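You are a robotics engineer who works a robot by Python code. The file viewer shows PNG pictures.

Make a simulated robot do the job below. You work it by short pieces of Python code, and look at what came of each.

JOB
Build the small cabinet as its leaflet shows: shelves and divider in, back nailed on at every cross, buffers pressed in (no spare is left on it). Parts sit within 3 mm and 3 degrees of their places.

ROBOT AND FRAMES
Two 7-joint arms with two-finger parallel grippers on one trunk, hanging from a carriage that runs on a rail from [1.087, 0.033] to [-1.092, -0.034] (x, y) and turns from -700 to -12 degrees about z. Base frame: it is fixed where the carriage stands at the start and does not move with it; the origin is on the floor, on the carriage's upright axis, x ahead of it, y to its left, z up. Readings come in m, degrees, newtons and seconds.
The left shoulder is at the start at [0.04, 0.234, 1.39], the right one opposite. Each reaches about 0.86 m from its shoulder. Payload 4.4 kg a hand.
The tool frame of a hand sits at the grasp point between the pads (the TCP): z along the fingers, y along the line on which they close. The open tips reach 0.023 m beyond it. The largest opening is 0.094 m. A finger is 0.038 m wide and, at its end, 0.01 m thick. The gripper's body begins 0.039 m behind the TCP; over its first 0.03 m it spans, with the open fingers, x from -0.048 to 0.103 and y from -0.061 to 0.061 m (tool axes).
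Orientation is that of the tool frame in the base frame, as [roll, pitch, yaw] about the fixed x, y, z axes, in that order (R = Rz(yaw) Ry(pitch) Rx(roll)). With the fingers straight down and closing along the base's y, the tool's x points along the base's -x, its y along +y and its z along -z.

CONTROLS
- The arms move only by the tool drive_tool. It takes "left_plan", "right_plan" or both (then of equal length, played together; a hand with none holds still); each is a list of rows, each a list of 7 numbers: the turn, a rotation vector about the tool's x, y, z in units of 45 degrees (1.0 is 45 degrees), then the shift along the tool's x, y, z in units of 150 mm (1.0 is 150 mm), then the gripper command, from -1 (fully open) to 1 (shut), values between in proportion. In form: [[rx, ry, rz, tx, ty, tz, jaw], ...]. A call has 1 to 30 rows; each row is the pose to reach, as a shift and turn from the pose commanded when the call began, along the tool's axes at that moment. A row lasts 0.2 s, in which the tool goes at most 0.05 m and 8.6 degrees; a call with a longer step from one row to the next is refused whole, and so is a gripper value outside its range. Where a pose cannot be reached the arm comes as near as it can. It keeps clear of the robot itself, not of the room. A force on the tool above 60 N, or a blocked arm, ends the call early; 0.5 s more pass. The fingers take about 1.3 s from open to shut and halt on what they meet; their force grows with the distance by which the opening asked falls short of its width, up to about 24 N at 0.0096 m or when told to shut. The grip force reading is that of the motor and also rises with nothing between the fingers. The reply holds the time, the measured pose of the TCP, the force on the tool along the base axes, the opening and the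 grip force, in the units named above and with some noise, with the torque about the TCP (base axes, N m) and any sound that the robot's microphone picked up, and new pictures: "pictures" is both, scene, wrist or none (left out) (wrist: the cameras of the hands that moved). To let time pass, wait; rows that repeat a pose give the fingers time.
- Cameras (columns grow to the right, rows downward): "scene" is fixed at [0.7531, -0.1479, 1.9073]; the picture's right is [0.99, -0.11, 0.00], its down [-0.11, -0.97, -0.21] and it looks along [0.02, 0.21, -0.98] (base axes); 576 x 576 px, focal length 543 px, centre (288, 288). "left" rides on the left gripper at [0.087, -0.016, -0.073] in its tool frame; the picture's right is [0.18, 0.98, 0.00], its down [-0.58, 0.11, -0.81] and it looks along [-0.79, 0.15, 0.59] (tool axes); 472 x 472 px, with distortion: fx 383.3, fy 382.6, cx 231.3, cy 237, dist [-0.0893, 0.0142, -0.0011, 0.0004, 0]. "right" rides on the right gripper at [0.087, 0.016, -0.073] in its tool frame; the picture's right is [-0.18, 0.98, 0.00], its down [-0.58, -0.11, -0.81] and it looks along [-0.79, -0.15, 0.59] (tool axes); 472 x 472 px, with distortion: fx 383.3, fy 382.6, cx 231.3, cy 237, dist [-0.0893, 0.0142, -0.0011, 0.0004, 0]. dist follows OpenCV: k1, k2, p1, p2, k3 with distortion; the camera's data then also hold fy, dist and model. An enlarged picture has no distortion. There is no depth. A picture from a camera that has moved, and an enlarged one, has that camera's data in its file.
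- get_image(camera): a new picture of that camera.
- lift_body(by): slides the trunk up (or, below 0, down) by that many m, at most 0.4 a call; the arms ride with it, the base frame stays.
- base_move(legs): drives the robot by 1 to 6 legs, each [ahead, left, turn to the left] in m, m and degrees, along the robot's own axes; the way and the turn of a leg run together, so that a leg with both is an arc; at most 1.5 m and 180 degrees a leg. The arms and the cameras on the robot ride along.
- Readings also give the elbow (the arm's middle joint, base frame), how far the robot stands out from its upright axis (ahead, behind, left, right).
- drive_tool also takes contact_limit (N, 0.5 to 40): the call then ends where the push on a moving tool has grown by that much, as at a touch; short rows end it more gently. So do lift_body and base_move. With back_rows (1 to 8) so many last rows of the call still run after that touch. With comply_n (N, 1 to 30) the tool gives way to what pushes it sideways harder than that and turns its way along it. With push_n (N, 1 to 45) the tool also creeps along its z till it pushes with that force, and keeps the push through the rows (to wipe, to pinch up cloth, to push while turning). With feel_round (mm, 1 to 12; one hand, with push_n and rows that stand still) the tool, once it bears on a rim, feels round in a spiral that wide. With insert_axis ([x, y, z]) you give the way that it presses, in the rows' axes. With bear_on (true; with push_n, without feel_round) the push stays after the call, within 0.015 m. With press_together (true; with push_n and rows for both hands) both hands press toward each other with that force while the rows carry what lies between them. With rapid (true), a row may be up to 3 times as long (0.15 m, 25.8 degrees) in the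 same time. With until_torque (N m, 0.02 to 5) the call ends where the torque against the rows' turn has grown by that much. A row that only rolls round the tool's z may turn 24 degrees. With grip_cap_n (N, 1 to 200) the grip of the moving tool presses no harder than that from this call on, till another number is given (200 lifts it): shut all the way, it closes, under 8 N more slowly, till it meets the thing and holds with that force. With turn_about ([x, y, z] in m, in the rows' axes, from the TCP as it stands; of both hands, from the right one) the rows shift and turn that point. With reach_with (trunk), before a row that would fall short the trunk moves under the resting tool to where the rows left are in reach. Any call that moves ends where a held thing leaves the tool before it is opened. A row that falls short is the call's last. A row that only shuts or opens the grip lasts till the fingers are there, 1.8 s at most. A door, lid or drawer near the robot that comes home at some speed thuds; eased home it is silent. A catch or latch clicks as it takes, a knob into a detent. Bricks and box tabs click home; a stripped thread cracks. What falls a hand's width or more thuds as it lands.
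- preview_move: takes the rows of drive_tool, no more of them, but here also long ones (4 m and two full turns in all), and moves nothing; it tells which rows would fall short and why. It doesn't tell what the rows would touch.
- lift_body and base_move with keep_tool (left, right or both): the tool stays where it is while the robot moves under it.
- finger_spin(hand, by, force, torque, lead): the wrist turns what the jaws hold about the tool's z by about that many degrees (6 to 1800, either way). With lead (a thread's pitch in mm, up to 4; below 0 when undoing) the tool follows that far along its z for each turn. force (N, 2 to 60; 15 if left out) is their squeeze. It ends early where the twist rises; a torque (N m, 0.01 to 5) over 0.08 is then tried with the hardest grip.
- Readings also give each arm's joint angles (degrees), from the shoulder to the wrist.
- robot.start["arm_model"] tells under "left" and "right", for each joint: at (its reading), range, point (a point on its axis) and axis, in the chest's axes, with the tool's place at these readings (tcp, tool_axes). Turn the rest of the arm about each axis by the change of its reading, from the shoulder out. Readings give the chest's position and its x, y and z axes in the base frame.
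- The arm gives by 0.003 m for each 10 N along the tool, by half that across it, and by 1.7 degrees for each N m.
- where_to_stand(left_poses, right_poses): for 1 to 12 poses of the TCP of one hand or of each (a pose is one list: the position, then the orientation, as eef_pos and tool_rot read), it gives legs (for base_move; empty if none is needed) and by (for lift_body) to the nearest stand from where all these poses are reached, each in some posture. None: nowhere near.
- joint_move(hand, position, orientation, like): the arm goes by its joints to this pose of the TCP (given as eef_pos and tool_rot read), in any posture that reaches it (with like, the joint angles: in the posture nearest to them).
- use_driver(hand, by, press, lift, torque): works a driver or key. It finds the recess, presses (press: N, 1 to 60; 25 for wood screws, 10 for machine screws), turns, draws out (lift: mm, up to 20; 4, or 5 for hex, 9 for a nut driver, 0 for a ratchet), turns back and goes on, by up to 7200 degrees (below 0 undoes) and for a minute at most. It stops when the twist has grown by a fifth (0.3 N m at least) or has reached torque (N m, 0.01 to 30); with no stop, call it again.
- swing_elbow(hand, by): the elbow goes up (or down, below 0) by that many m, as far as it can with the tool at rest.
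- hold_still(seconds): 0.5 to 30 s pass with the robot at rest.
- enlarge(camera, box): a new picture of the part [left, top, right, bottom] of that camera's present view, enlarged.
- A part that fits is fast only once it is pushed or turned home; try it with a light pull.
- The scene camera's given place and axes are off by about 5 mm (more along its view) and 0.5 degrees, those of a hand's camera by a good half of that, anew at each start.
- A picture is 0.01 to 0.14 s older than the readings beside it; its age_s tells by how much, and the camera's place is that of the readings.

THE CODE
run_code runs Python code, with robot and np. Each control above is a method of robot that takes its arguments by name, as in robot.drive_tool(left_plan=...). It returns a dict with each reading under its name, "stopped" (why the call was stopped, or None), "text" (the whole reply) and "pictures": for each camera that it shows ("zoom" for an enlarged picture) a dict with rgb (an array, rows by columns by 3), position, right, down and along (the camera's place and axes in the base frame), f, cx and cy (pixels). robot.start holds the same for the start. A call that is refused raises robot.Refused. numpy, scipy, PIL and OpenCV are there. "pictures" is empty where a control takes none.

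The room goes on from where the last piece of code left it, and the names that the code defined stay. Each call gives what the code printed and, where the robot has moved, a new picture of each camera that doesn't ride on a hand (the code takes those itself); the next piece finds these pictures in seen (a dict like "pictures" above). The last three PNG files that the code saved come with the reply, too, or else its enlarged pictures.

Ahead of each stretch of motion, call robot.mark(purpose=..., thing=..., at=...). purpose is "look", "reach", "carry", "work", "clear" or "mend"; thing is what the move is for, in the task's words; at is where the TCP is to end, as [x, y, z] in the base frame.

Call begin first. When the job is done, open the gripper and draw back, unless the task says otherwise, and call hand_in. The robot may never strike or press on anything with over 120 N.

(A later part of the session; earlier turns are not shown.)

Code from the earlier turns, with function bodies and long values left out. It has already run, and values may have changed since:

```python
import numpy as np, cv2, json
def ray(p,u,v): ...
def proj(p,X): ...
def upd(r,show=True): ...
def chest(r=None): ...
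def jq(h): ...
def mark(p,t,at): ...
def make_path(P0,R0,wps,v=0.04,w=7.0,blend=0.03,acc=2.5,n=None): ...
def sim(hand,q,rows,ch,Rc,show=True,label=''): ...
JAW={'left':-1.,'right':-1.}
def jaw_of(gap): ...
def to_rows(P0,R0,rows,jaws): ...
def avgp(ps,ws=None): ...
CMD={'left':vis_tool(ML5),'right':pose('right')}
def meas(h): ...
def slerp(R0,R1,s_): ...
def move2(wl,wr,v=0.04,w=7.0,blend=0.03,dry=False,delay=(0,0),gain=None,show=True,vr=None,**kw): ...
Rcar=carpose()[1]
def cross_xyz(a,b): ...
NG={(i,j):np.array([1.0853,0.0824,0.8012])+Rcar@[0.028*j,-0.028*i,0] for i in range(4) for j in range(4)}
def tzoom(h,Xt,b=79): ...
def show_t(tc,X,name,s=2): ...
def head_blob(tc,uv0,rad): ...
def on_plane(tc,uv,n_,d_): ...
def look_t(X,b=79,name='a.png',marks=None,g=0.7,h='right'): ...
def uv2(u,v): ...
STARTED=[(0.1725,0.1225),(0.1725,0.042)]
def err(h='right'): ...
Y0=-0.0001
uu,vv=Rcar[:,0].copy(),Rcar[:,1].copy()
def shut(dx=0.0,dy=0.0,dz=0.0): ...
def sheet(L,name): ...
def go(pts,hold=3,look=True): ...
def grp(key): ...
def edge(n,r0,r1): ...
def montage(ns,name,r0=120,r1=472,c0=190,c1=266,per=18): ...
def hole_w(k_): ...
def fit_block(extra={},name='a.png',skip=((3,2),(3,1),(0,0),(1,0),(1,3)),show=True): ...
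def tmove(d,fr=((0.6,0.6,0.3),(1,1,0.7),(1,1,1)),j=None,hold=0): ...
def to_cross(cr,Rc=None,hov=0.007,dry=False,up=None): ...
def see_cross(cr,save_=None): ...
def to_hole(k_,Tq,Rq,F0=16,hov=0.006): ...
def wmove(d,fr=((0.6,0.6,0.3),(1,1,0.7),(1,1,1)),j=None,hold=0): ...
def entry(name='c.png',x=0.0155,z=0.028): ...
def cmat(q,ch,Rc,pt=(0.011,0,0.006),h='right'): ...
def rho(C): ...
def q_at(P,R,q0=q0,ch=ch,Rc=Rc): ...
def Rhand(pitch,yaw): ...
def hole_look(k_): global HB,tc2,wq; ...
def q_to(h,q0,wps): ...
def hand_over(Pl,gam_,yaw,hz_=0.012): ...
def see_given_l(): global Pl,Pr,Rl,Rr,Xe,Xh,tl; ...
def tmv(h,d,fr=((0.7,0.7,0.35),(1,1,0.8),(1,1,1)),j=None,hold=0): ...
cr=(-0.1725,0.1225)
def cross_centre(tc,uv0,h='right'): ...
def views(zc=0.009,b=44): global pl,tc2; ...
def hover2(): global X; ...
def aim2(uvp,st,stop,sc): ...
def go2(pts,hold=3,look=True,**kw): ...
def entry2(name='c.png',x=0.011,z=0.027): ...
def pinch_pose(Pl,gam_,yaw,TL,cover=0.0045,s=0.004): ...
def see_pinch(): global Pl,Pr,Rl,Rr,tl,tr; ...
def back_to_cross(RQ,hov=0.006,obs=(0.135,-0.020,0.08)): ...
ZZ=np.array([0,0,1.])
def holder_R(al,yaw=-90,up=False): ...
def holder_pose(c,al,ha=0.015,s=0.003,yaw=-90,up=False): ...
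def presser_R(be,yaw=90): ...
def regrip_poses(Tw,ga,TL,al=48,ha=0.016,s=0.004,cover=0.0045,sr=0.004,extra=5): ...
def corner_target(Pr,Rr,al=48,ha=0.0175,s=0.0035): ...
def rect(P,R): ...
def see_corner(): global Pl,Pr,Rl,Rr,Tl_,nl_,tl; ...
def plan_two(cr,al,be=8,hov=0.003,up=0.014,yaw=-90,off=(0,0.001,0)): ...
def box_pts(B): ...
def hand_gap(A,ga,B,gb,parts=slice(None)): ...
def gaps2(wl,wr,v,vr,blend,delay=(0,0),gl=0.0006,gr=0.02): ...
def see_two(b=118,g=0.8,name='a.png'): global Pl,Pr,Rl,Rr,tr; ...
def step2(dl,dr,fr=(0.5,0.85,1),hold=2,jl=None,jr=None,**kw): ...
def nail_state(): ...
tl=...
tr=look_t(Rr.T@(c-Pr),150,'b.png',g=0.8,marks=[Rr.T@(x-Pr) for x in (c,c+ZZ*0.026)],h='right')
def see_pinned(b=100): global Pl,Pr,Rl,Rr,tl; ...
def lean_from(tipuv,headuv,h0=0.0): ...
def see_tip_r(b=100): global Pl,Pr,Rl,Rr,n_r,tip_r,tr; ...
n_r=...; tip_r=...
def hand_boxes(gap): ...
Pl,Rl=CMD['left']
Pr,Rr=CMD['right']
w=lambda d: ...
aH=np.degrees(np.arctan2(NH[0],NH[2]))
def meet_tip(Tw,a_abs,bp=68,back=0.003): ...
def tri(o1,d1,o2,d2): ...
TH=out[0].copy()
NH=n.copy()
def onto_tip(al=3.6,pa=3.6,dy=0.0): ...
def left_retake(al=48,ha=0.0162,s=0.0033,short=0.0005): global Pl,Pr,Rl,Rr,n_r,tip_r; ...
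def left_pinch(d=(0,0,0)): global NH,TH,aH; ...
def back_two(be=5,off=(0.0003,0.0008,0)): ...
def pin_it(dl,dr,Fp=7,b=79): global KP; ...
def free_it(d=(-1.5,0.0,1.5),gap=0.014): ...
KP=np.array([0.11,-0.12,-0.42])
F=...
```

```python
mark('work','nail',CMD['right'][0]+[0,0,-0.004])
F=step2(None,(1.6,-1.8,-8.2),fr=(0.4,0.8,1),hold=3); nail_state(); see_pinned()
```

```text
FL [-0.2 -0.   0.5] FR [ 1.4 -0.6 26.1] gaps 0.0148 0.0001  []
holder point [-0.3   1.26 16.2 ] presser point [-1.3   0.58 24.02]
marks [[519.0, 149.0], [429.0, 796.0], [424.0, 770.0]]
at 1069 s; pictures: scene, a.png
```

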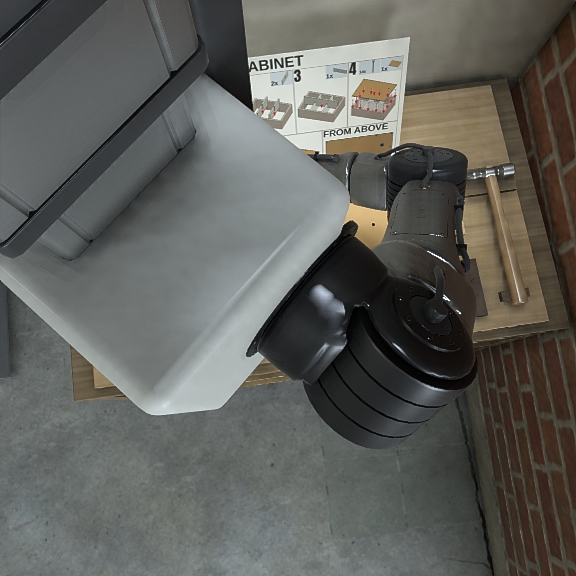

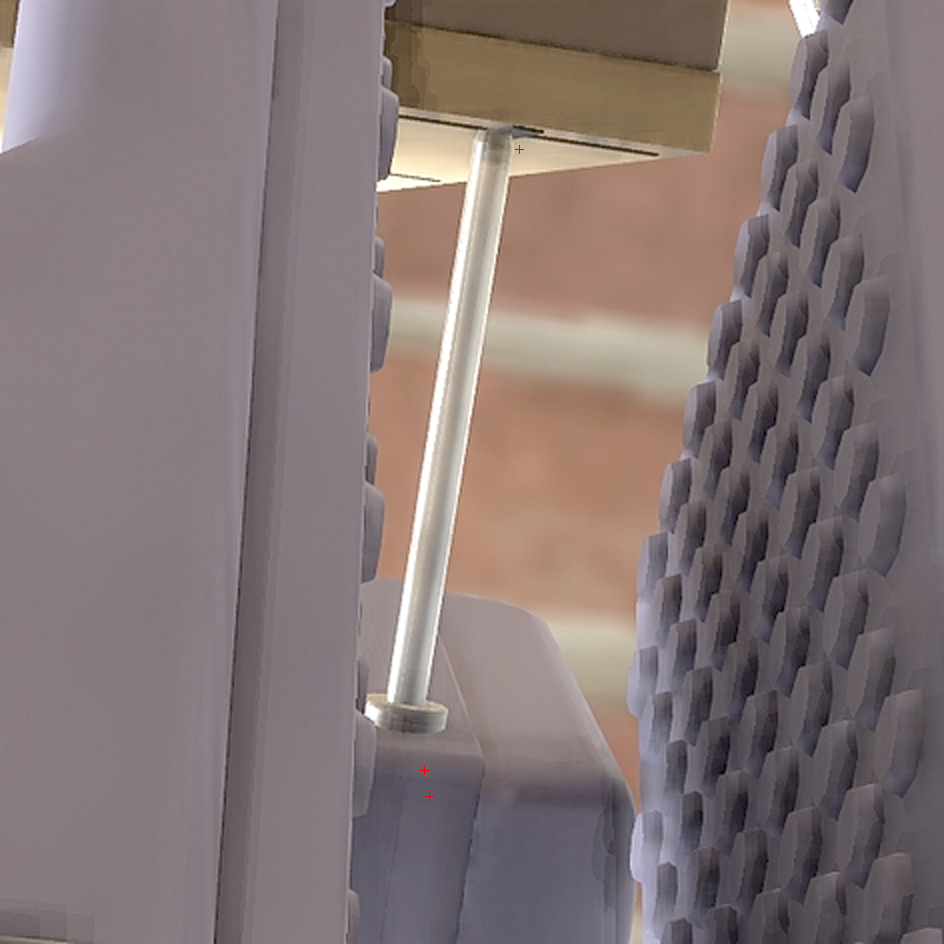

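```python
F=step2([(-4,0,0),(-7,0,0),(-7,0,0),(-7,0,0),(-7,0,0)],[(0,0,0),(0.3,-0.4,-1.6),(0.7,-0.9,-3.6),(1.1,-1.4,-5.6),(1.35,-1.7,-7.0)],hold=3); nail_state(); see_pinned()
```

```text
FL [-0.1 -0.2 -0. ] FR [ 2.3 -0.3 37.9] gaps 0.0148 0.0001  []
holder point [-8.68  0.06 16.81] presser point [ 0.05 -0.51 22.73]
marks [[515.0, 171.0], [432.0, 784.0], [403.0, 721.0]]
at 1071 s; pictures: scene, a.png
```

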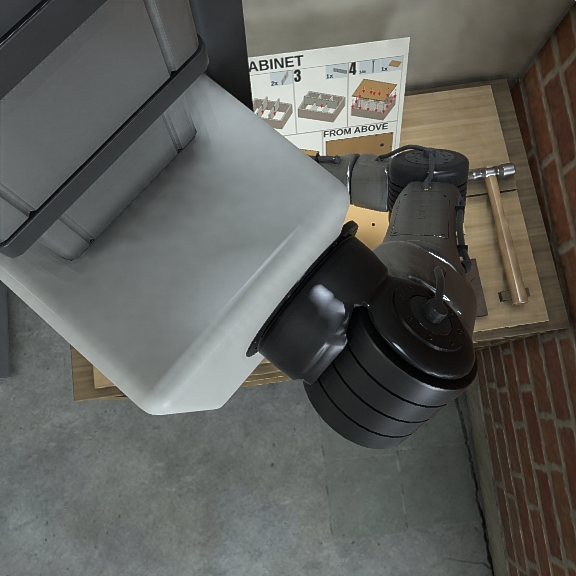

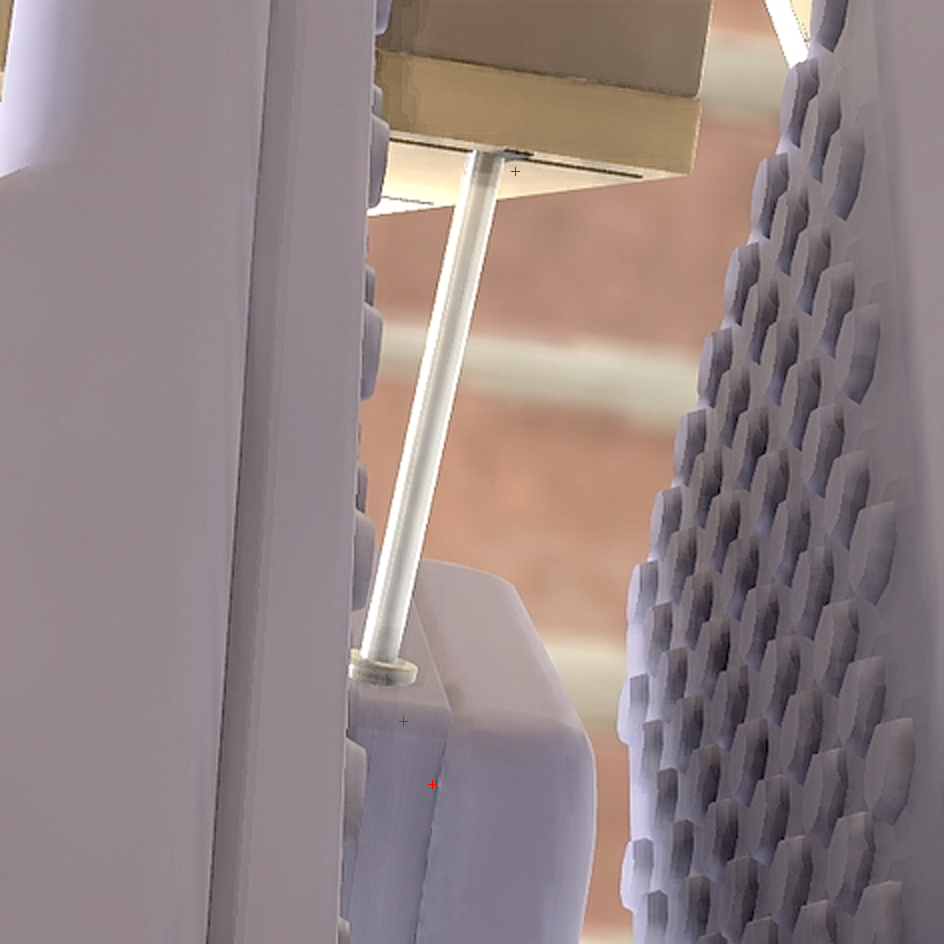

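```python
F=step2(None,(-0.1,1.1,-3.6),fr=(0.4,0.8,1),hold=3); nail_state(); see_pinned()
```

```text
FL [-0.2  0.2  0.6] FR [ 1.7 -2.4 38. ] gaps 0.0148 0.0001  []
holder point [-8.34  0.4  17.11] presser point [ 0.42  0.1  19.05]
marks [[518.0, 171.0], [434.0, 787.0], [430.0, 637.0]]
at 1073 s; pictures: scene, a.png
```

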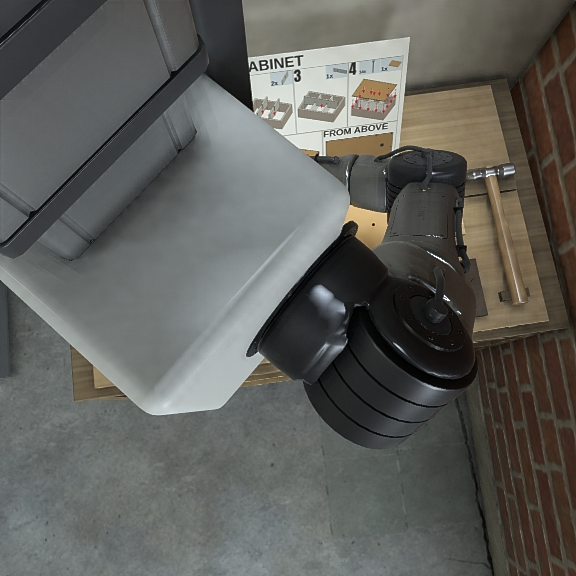

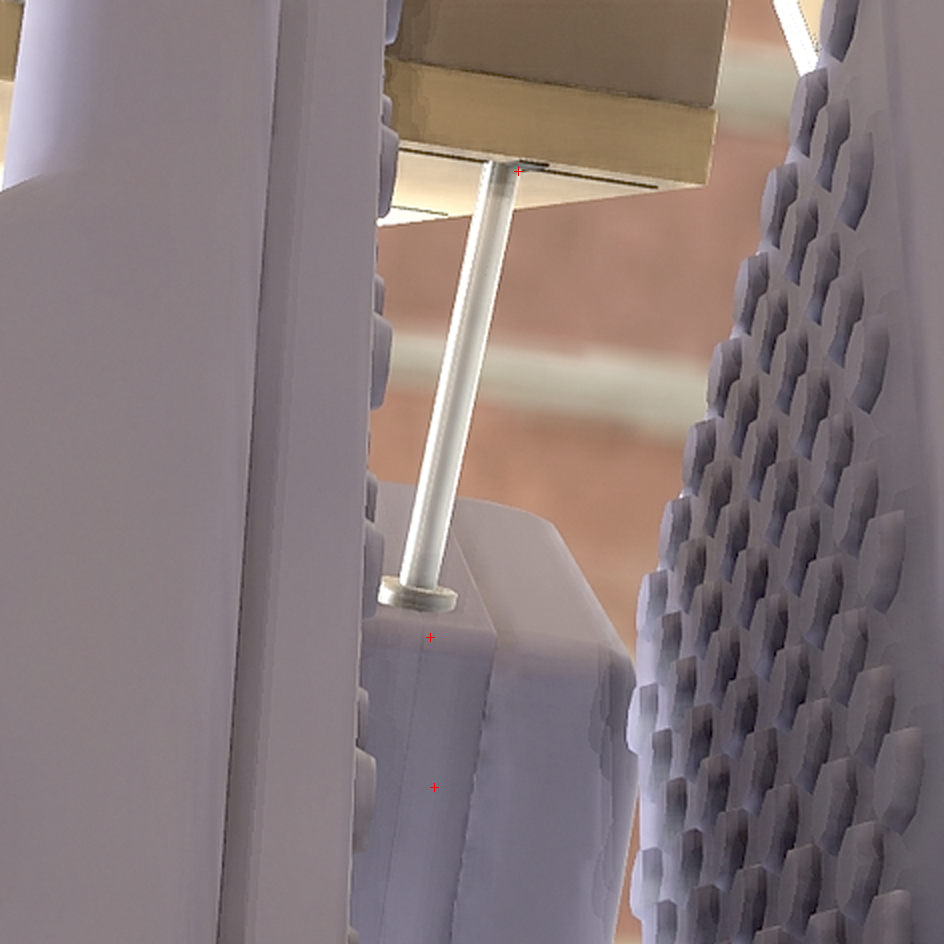

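```python
F=step2(None,(-0.2,1.5,-1.3),fr=(0.5,1),hold=3); nail_state(); see_pinned()
```

```text
FL [-0.2 -0.2  0.2] FR [ 3.1 -4.5 40.1] gaps 0.0148 0.0001  []
holder point [-8.27  0.23 17.17] presser point [ 0.89 -0.01 18.18]
marks [[523.0, 171.0], [438.0, 786.0], [434.0, 614.0]]
at 1074 s; pictures: scene, a.png
```

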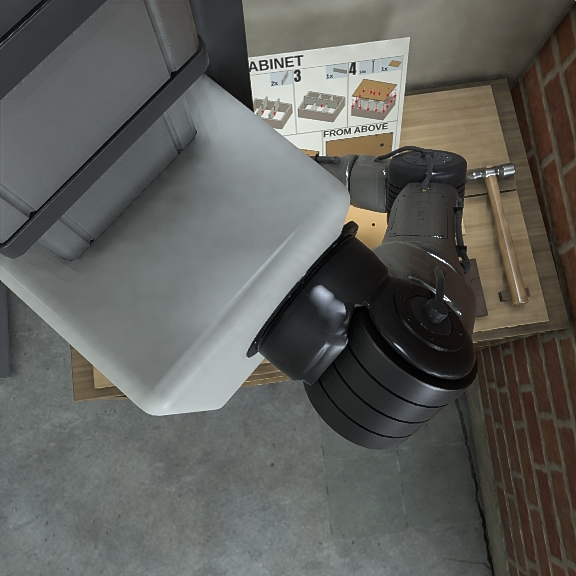

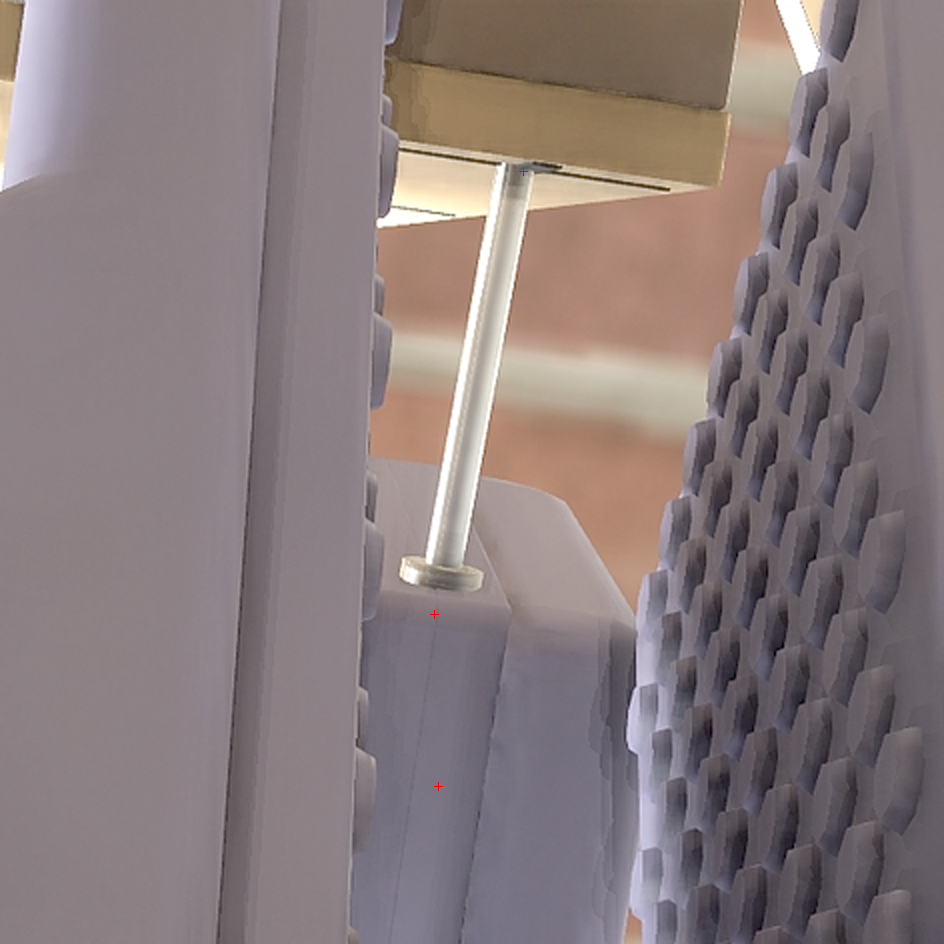

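```python
def unload(F,up=12):
    Cr=Rcar.T@cmat(jq('right'),*chest(),pt=(-0.015,0,0.023))@Rcar; mark('clear','nail',CMD['right'][0]+[0,0,0.025])
    f=F['right']; F=step2(None,Cr@(f-np.array([0.4,0,13.])),fr=(0.25,0.55,0.85,1),hold=3)
    d=Cr@F['right']; F=step2(None,[d*0.45,d*0.95,d+[0,0,3],d+[0,0,up]],hold=0); return F
F=unload(F); see_pinned()
```

```text
FL [ 0.  -0.2 -0.1] FR [ 2.5 -0.1 15.2] gaps 0.0148 0.0001  []
FL [ 1.   0.1 -0.3] FR [0.  0.  0.5] gaps 0.0148 0.0001  []
marks [[517.0, 172.0], [433.0, 784.0], [359.0, 900.0]]
at 1077 s; pictures: scene, a.png
```

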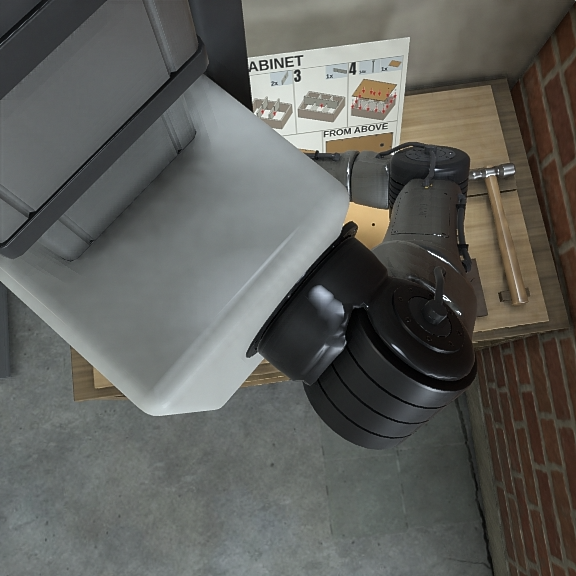

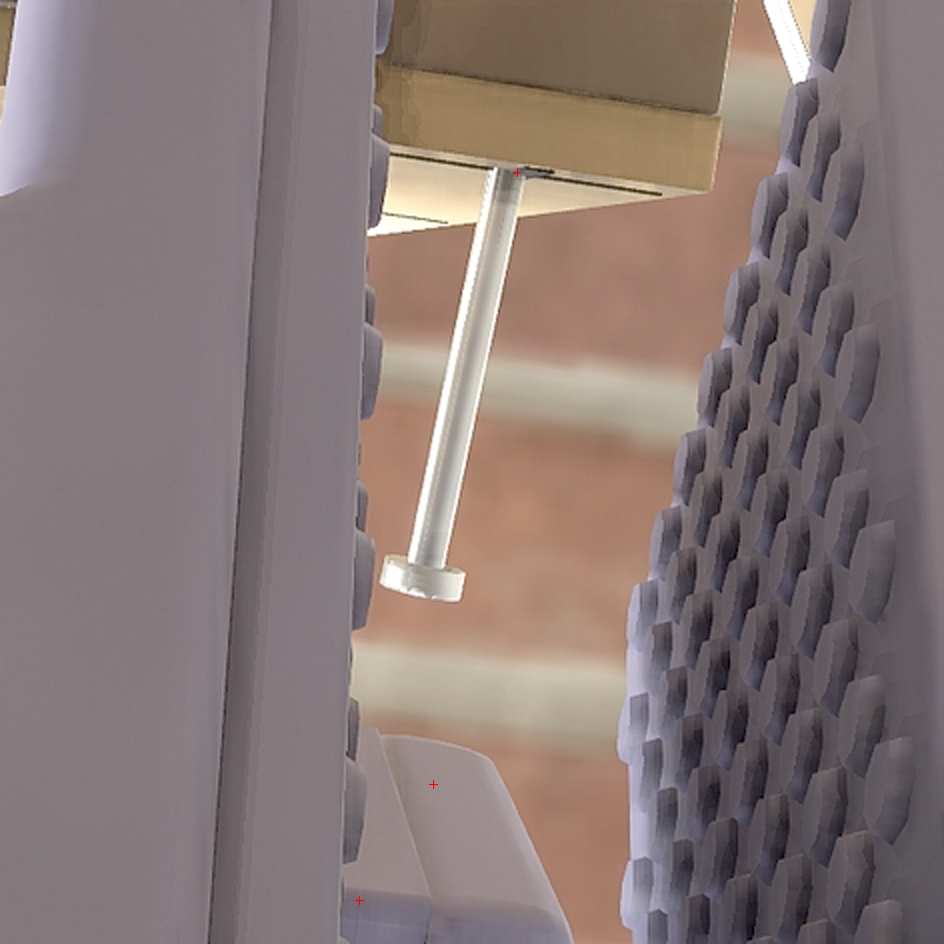

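```python
STARTED.append(cr)
HX=np.array([-0.0145,0,0.0202])   # top of the head in the right hand
def pick_pose(k,be=5,yaw=90):
    R=presser_R(be,yaw); return NG[k]-R@HX,R
cr=(-0.1725,0.042); k=(3,2); ch,Rc=chest()
for kk in [(3,2),(3,1),(1,0),(0,0),(1,3)]:
    Pg,Rg=pick_pose(kk); P,R=CMD['right']
    wps=[(np.r_[P[:2]+[0.01,0],0.96],R),(np.r_[Pg[:2]-[0.01,0],0.955],Rg),(Pg,Rg)]
    sim('right',jq('right'),make_path(P,R,wps,0.04,7,0.018),ch,Rc,label=str(kk))
```

```text
(3, 2) 20 rows q [  56.   35. -138.   64.   98.  -19. -106.] elb [ 1.145 -0.097  1.292] err 0.0 0.0 margin 1.0 j 3 {}
(3, 1) 19 rows q [  59.   32. -146.   69.   87.  -15.  -89.] elb [ 1.147 -0.081  1.298] err 0.0 0.0 margin 0.0 j 3 {}
(1, 0) 18 rows q [  57.   29. -138.   69.   78.  -22.  -80.] elb [ 1.136 -0.062  1.286] err 0.0 0.0 margin 8.0 j 3 {'carcass': (0.031, 'box'), 'nails': (0.035, 'box')}
(0, 0) 18 rows q [  56.   27. -134.   66.   81.  -25.  -84.] elb [ 1.129 -0.052  1.279] err 0.0 0.0 margin 12.0 j 3 {'carcass': (0.031, 'box'), 'nails': (0.035, 'box')}
(1, 3) 20 rows q [  52.   31. -126.   52.  103.  -29. -117.] elb [ 1.128 -0.077  1.27 ] err 0.0 0.0 margin 10.0 j 3 {}
at 1077 s; pictures: none, as the robot has not moved
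```

```python
HX=np.array([-0.0145,0,0.0198])
def see_head(k_,name='a.png',b=100):
    global Pr,Rr,tr
    Pr,Rr=avgp(list(meas('right'))); Xt=Rr.T@(NG[k_]-Pr); tr=tzoom('right',Xt+Rr.T@[0,0,-0.004],b); dist=(Xt-tr['position'])@tr['along']
    hb_=head_blob(tr,proj(tr,Xt)[0],0.00185*tr['f']/dist); X=on_plane(tr,hb_[0],Rr[2],NG[k_][2]-Pr[2]) if hb_ else Xt
    print('head in tool',(X*1000).round(1),'expected',(Xt*1000).round(1),'dia',hb_ and round(hb_[1]*dist/tr['f']*1000,2),'err',(err()*1000).round(1))
    tr['rgb']=np.clip((tr['rgb']/255.)**0.6*255,0,255).astype(np.uint8); show_t(tr,[X,X+Rr.T@[0,0,-0.0152]],name); return X
Pg,Rg=pick_pose(k,5,0); P,R=CMD['right']; j=jaw_of(0.020)
wr=[(np.r_[P[:2]+[0.015,-0.005],0.958],R),(np.r_[(P[:2]+Pg[:2])/2,0.965],slerp(R,Rg,0.6)),(np.r_[Pg[:2]+[-0.015,0.005],0.948],Rg,j),(Pg+ZZ*0.055,Rg),(Pg+ZZ*0.014,Rg)]
Hn=holder_pose(cross_xyz(*cr)+vv*0.001,48,0.015,0.0032); Hw=(Hn[0]-uu*0.014+ZZ*0.002,Hn[1]); P,R=CMD['left']
wl=[(P-uu*0.010-vv*0.004,R,jaw_of(0.016)),(Hw[0]-uu*0.004+vv*0.02,Hw[1]),Hw]
mark('reach','nail',Pg)
r=move2(wl,wr,blend=0.015,v=0.015,vr=0.04,pictures='none',gain=0); X=see_head(k)
```

```text
sim left 20 rows q [-28.  37. -61. 103. -66. -28.  75.] elb [0.273 0.277 1.202] err 0.0 0.0 margin 38.0 j 1 {}
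sim right 20 rows q [  44.   47. -112.   75.   57.  -26.    4.] elb [ 1.133 -0.187  1.282] err 0.0 0.0 margin 17.0 j 2 {}
arm to arm 0.027
t=1082.1 stopped=None base=[0.6417, 0.0219, 42.7] chest_z=1.4896
 left: p=[0.6232, 0.1468, 0.9046] rot=[179.8, 47.8, -178.4] F=[1.3, 0.0, -1.0] T=[0.03, -0.05, 0.03] gap=0.0157 grip=0.1 q=[-27.2, 37.0, -61.5, 103.9, -65.0, -27.9, 73.9] elb=[0.2743, 0.2782, 1.2037]
 right: p=[1.1452, -0.0125, 0.8337] rot=[180.0, 5.1, -87.8] F=[-0.4, 1.0, 0.0] T=[0.01, 0.01, -0.01] gap=0.0201 grip=0.1 q=[43.7, 46.7, -111.8, 74.4, 57.7, -26.7, 3.6] elb=[1.1352, -0.1858, 1.2819]
 extra: {"left joints allow a turn about the tool's z of": [280.0, -270.0], "right joints allow a turn about the tool's z of": [260.0, -210.0], 'stops so far': '1, the hardest at 90 N'}
  vs cmd: tcp [0.5 0.3 1.2] [ 0.13  0.2  -0.08] cam [1.1 2.3 1.9] [-0.02  0.13 -0.05] fk [1.1 1.8 1.2] [ 0.12  0.14 -0.08]
  vs cmd: tcp [0.7 3.4 0. ] [0.1  0.   0.37] cam [0.  3.  1.1] [0.21 0.09 0.27] fk [-0.6  4.4 -0. ] [-0.01  0.08  0.45]
head in tool [-9.6  0.1 33.8] expected [-9.6  0.1 33.8] dia None err [-3.6 -0.2 -0. ]
at 1082 s; pictures: scene, a.png
```

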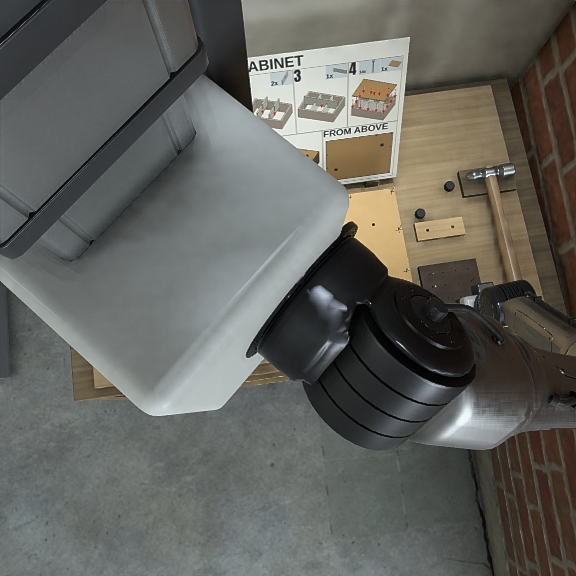

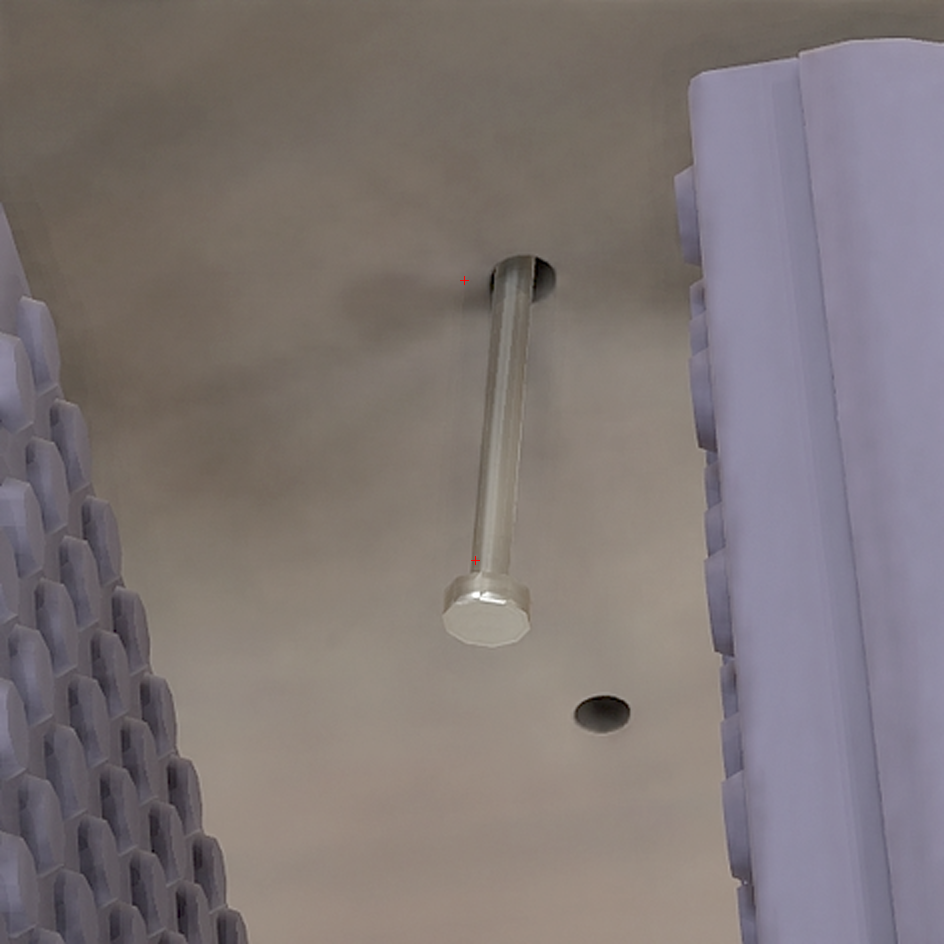

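```python
def head_hole(uvh,uvo,k_):
    Xh=on_plane(tr,uv2(*uvh),Rr[2],NG[k_][2]-Pr[2]); Xo=on_plane(tr,uv2(*uvo),Rr[2],NG[k_][2]-0.0152-Pr[2]); off=Rr@(Xh-Xo); off[2]=0
    print('head',(Xh*1000).round(1),'hole',(Xo*1000).round(1),'head off the hole',(off*1000).round(1)); return Xh,Xo,off
def down_head(Xh,Xo,off):
    P,R=CMD['right']; E=err(); d=Xh-HX; d[1]=(Xh[1]+Xo[1])/2-Y0; d=d+E*[0.5,0.5,0.5]; print('move',(d*1000).round(1))
    mark('reach','nail',P+R@d); r=tmv('right',d*1000,fr=((0.8,0.8,0.3),(1,1,0.75),(1,1,1)),hold=1,j=jaw_of(0.018)); return see_head(k,b=79)
Xh,Xo,off=head_hole((486,621),(522,279),k); print(Y0); X=down_head(Xh,Xo,off)
```

```text
head [-13.2  -0.1  34.1] hole [-8.6  2.4 49. ] head off the hole [2.4 3.3 0. ]
-0.0001
move [-0.5  1.2 14.3]
F [0.4, -0.4, 0.4] gap 0.0181 err [-2.8  0.5  0.7] 
head in tool [-9.9 -1.7 18.8] expected [-9.9 -1.7 18.8] dia None err [-2.8  0.5  0.7]
at 1083 s; pictures: scene, a.png
```

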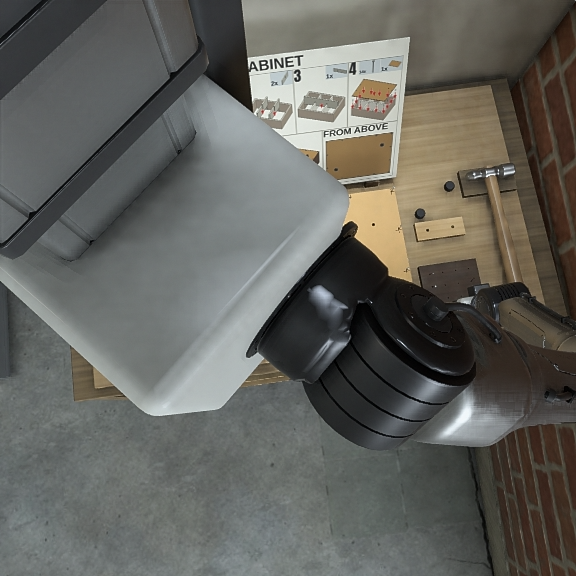

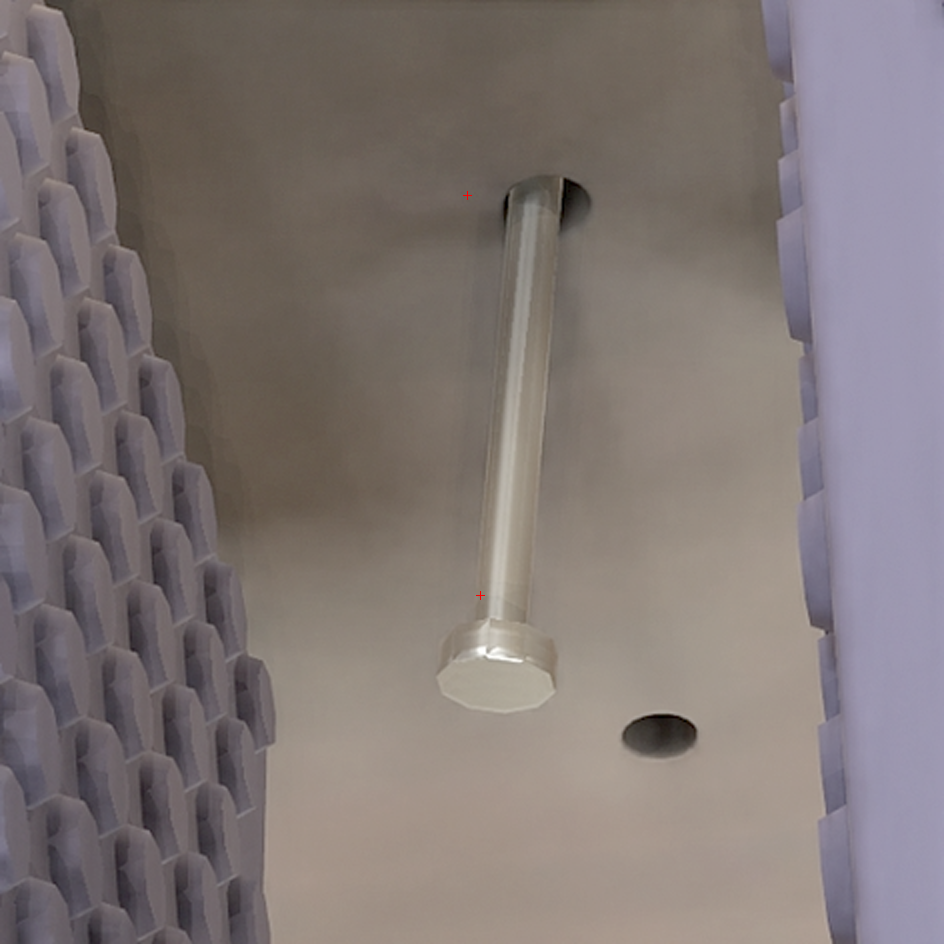

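```python
def head_hole(uvh,uvo,k_):
    Xh=on_plane(tr,uv2(*uvh),Rr[2],NG[k_][2]-Pr[2]); Xo=on_plane(tr,uv2(*uvo),Rr[2],NG[k_][2]-0.0167-Pr[2]); off=Rr@(Xh-Xo); off[2]=0
    print('head',(Xh*1000).round(1),'hole',(Xo*1000).round(1),'head off the hole',(off*1000).round(1)); return Xh,Xo,off
Xh,Xo,off=head_hole((496,684),(547,205),k)
o,d=ray(tr,*uv2(496,684)); print('by size',(o+d/np.linalg.norm(d)*(tr['f']*2*0.0036/119))*1000)
```

```text
head [-14.2  -2.   19.2] hole [-11.    0.4  35.7] head off the hole [2.3 1.8 0. ]
by size [-16.6959  -2.3481  21.4084]
at 1083 s; pictures: none, as the robot has not moved
```

```python
def fetch_to(Rp,lean=None,hov=0.0025,offc=(0.0003,0.001,0),dry=False):
    global HR_,NR_
    P,R=CMD['right']; HR_=np.array([Xh[0],0,Xh[2]]); NR_=R.T@(-ZZ); T_=HR_+NR_*0.0262
    Pe=cross_xyz(*cr)+offc+ZZ*hov-Rp@T_; o=-R[:,0]*(off@R[:,0]); o[2]=0; zc=0.978
    P2=np.r_[P[:2]+o[:2]+[-0.003,0.0],0.955]; P3=np.r_[Pe[:2]+[0.012,0],zc-0.005]
    rows=make_path(P+o+ZZ*0.02,R,[(P2,R),(np.r_[P2[:2]*0.8+P3[:2]*0.2,zc+0.004],slerp(R,Rp,0.2)),(P3,Rp),(Pe+ZZ*0.012,Rp),(Pe,Rp)],0.04,7,0.016)
    rows=[(P+o*0.8+ZZ*0.003,R,0),(P+o+ZZ*0.010,R,0),(P+o+ZZ*0.02,R,0)]+rows+[rows[-1]]
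    tips=np.array([x[0]+x[1]@T_ for x in rows]); print('lowest tip over the right column',tips[(tips[:,0]<1.035)&(tips[:,0]>0.72),2].min().round(4),'gap to left',round(min(hand_gap(CMD['left'],0.016,x[:2],0.003) for x in rows[-6:]),4))
    sim('right',jq('right'),rows,*chest(),label='sim')
    if dry: return
    r=shut(); 
    if r['right_finger_gap']<0.0015: return
    mark('carry','nail',Pe); r=robot.drive_tool(right_plan=to_rows(P,R,rows,[1.0]*len(rows)),pictures='none'); upd(r,False); CMD['right']=rows[-1][:2]
    print(len(rows),r['stopped'],r['right_finger_gap'],r['right_contact_force'],'err',(err()*1000).round(1)); see_brought()
def see_brought(b=100):
    global Pl,Rl,Pr,Rr,tl,tip_r,n_r
    Pl,Rl=avgp(list(meas('left'))); Pr,Rr=avgp(list(meas('right'))); c=cross_xyz(*cr); tip_r=HR_+NR_*0.0262; n_r=NR_
    T=Pr+Rr@tip_r; Tl=Rl.T@(T-Pl); nl=Rl.T@Rr@NR_; a=np.array([-0.019,0,0.023])-Tl
    print('tip-cross',(Rcar.T@(T-c)*1000).round(1),'tip in left',(Tl*1000).round(1),'ha',round(-a@nl*1000,1),'s',round(a@np.array([-nl[2],0,nl[0]])*1000,1),'al',np.degrees(np.arctan2(nl[0],nl[2])).round(1),'err l',(err('left')*1000).round(1))
    mk=[Rl.T@(c-Pl),Tl,Tl-nl*0.0262]; tl=look_t(Tl-nl*0.012,b,'a.png',g=0.6,marks=mk,h='left'); print('marks',(proj(tl,mk)*2+.5).round(0).tolist())
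fetch_to(presser_R(5),dry=True)
```

```text
lowest tip over the right column 0.9303 gap to left 0.0102
sim 24 rows q [  43.    0. -125.  100.   37.  -70.  -16.] elb [0.988 0.059 1.204] err 0.0 0.0 margin 22.0 j 3 {}
at 1083 s; pictures: none, as the robot has not moved
```

```python
fetch_to(presser_R(5))
```

```text
lowest tip over the right column 0.9303 gap to left 0.0102
sim 24 rows q [  43.    0. -125.  100.   37.  -70.  -16.] elb [0.988 0.059 1.204] err 0.0 0.0 margin 22.0 j 3 {}
shut 0.0021 24.1 [0.2, -0.3, -0.3]
24 None 0.0021 [-0.2, -0.2, 0.5] err [-1.3 -0.7  1.1]
tip-cross [-1.1  1.4  1.6] tip in left [-13.4   0.2  40.4] ha 15.8 s -9.1 al 47.8 err l [-0.8  0.3  0.2]
marks [[486.0, 164.0], [516.0, 205.0], [438.0, 802.0]]
at 1090 s; pictures: scene, a.png
```

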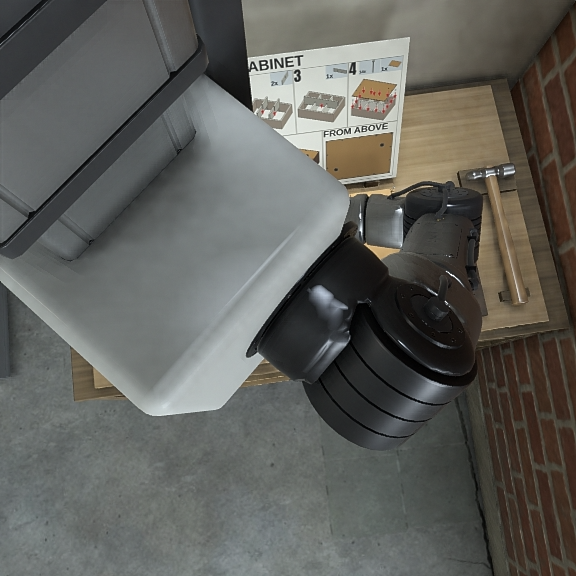

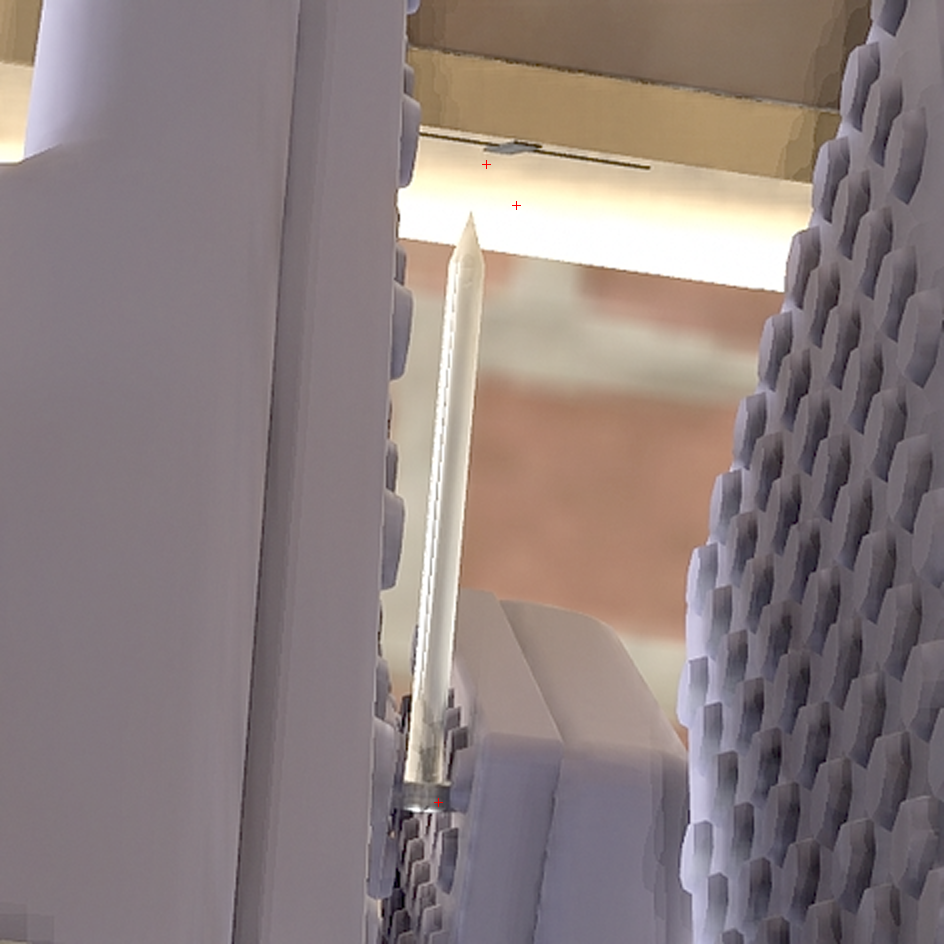

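```python
def left_onto(ha=14.3,s=3.0,dy=0.0,fr=((0.4,0.6,0.4),(0.8,1,0.8),(1,1,1))):
    Pl,Rl=avgp(list(meas('left'))); Pr,Rr=avgp(list(meas('right'))); Tl=Rl.T@(Pr+Rr@tip_r-Pl); nl=Rl.T@Rr@n_r; f=np.array([-nl[2],0,nl[0]])
    d=(Tl-nl*ha*0.001+f*s*0.001-np.array([-0.019,0,0.023]))*1000; d[1]=(Tl[1]-nl[1]*0.02)*1000+dy; print('move',d.round(1))
    mark('reach','nail',CMD['left'][0]+Rl@d*0.001); r=tmv('left',d,fr=fr,hold=2,j=jaw_of(0.014)); print(r.get('right_mean force')); see_brought()
HR_=HR_+[0,0,-0.0003]; tip_r=HR_+NR_*0.0262
left_onto(14.0,2.7,-0.5)
```

```text
move [-6.8 -0.2  9.8]
F [-0.28, -0.13, 0.12] gap 0.0136 err [-1.1  1.3 -0.1] 
[0.04, 0.14, -0.49]
tip-cross [-0.9  1.5  2. ] tip in left [-6.7 -0.6 30.7] ha 14.3 s 2.6 al 47.7 err l [-1.1  1.3 -0.1]
marks [[483.0, 124.0], [515.0, 180.0], [431.0, 823.0]]
at 1091 s; pictures: scene, a.png
```

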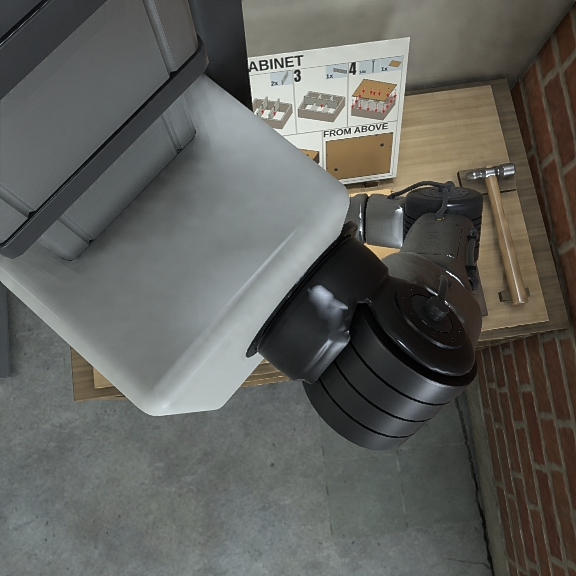

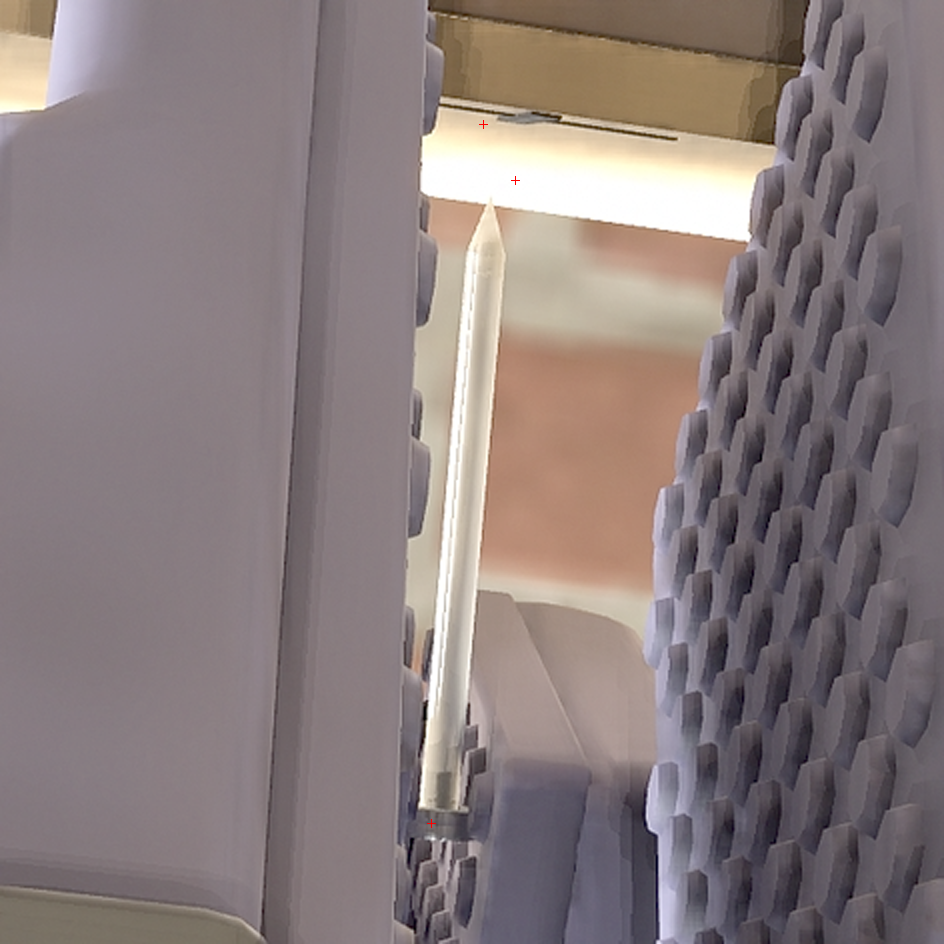

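```python
def take_over(d):
    global TH,NH,tip_r
    P,R=CMD['left']; d=np.array(d,float)*0.001
    r=robot.drive_tool(left_plan=[[0,0,0,*(d/0.15),JAW['left']]]*(2 if np.linalg.norm(d)>0 else 0)+[[0,0,0,*(d/0.15),1]]*2,pictures='none'); upd(r,False); JAW['left']=1.0; CMD['left']=(P+R@d,R)
    print(r['left_finger_gap'],r['left_grasp_force'],r.get('left_mean force'),r.get('right_mean force')); see_brought()
    if r['left_grasp_force']<22 or r['left_finger_gap']<0.0003: return False
    TH=Rl.T@(Pr+Rr@tip_r-Pl); TH[1]=0; NH=Rl.T@Rr@n_r; NH[1]=0
    j=jaw_of(0.020); P,R=CMD['right']; d=-NR_*0.0075; mark('clear','nail',P+R@d)
    r=robot.drive_tool(right_plan=[[0,0,0,0,0,0,j],[0,0,0,*(d*0.6/0.15),j]]+[[0,0,0,*(d/0.15),j]]*2,pictures='none'); upd(r,False); JAW['right']=j; CMD['right']=(P+R@d,R)
    print(r['left_finger_gap'],r['left_grasp_force']); nail_state(); see_two(79); return True
HR_=HR_+[0,0,-0.0006]
take_over((-0.7,0,0.3))
```

```text
0.0004 23.8 [-0.26, -0.17, -0.09] [0.01, 0.11, -0.1]
tip-cross [-0.8  1.7  2.6] tip in left [-7.1 -0.4 30.4] ha 13.8 s 2.6 al 47.7 err l [-0.5  1.3 -0.4]
marks [[482.0, 112.0], [517.0, 185.0], [432.0, 826.0]]
0.0004 23.7
holder point [-0.92  2.14 19.14] presser point [-3.48  3.46 31.96]
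tip-cross [-0.9  2.2  2.6] head-tip [-0.  -0.1 26.2] head in right [-12.2   1.4  25.9] err l,r [-0.5  1.4 -0.5] [-2.6 -2.6  0.7]
marks [[487.0, 148.0], [429.0, 234.0], [461.0, 852.0]]
at 1094 s; pictures: scene, a.png
```

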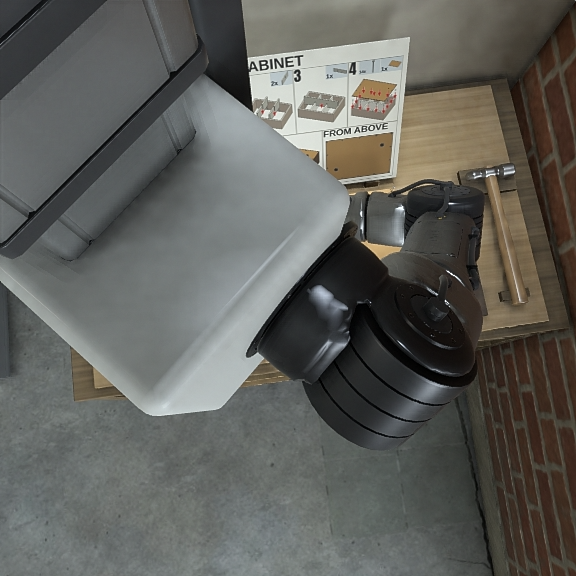

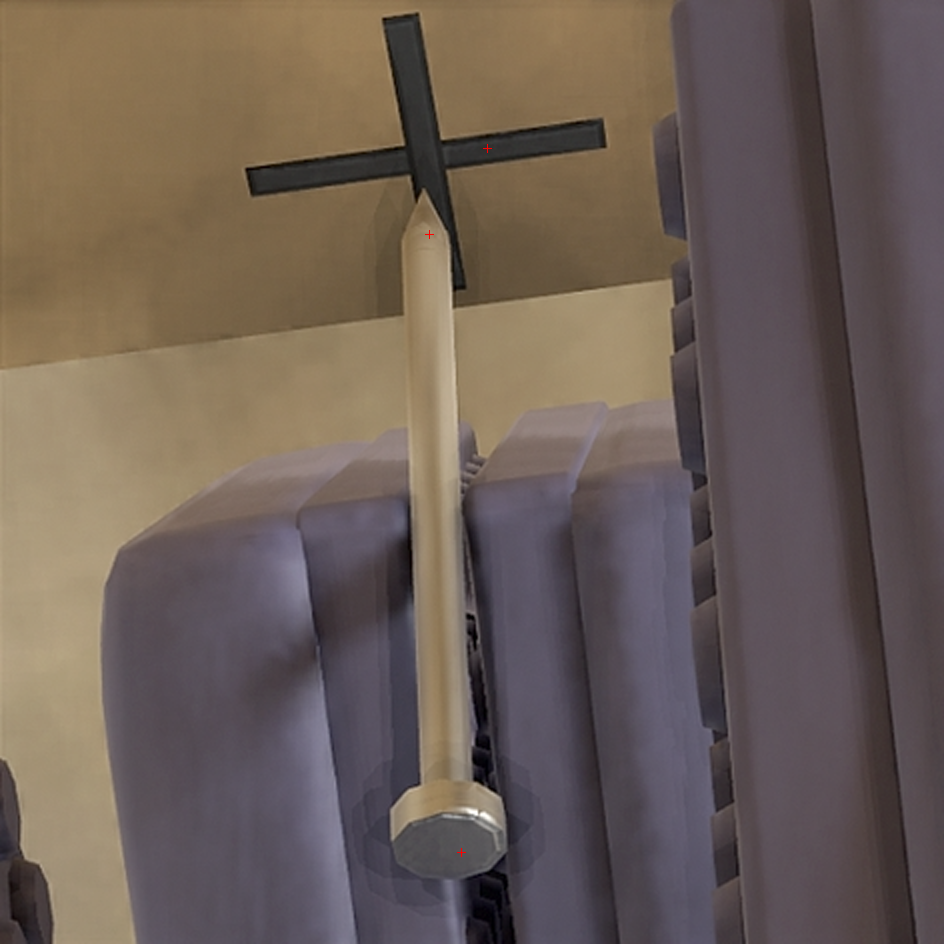

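```python
Cr=Rcar.T@cmat(jq('right'),*chest(),pt=(-0.015,0,0.023))@Rcar; print(Cr.round(2))
KP=-Cr@np.array([0.0,0,1])
F=pin_it((-2.2,0,-3.0),(-0.4,-1.0,-3.2))
if abs(F['right'][0])<1.6 and abs(F['right'][1])<1.6 and F['right'][2]>4.5: F=free_it((-1.5,0,1.0))
```

```text
[[ 0.94  0.04 -0.15]
 [ 0.04  0.88  0.08]
 [-0.15  0.08  0.39]]
FL [ 0.   0.5 -0.3] FR [-0.1  0.  -0.1] gaps 0.0004 0.0202  []
tip-cross [-2.9  0.5  0. ] head-tip [-0.  -0.  26.2] head in right [-15.8  -0.1  25.9] err l,r [-0.9 -0.3 -0.6] [-0.7 -0.6  0.3]
marks [[465.0, 162.0], [462.0, 229.0], [490.0, 844.0]]
holder point [-2.91  0.64 16.54] presser point [-1.88  0.44 29.02]
FL [-0.2 -1.7  0.2] FR [0.2 0.8 5. ] gaps 0.0004 0.0  []
holder point [-2.61  0.51 15.28] presser point [-2.53 -0.52 26.02]
FL [ 0.2 -0.4  0. ] FR [-0.2 -0.8  5.4] gaps 0.0146 0.0  []
holder point [-4.87  0.68 16.74] presser point [-2.62 -1.06 25.69]
marks [[524.0, 164.0], [440.0, 785.0], [392.0, 801.0]]
at 1099 s; pictures: scene, b.png, a.png
```

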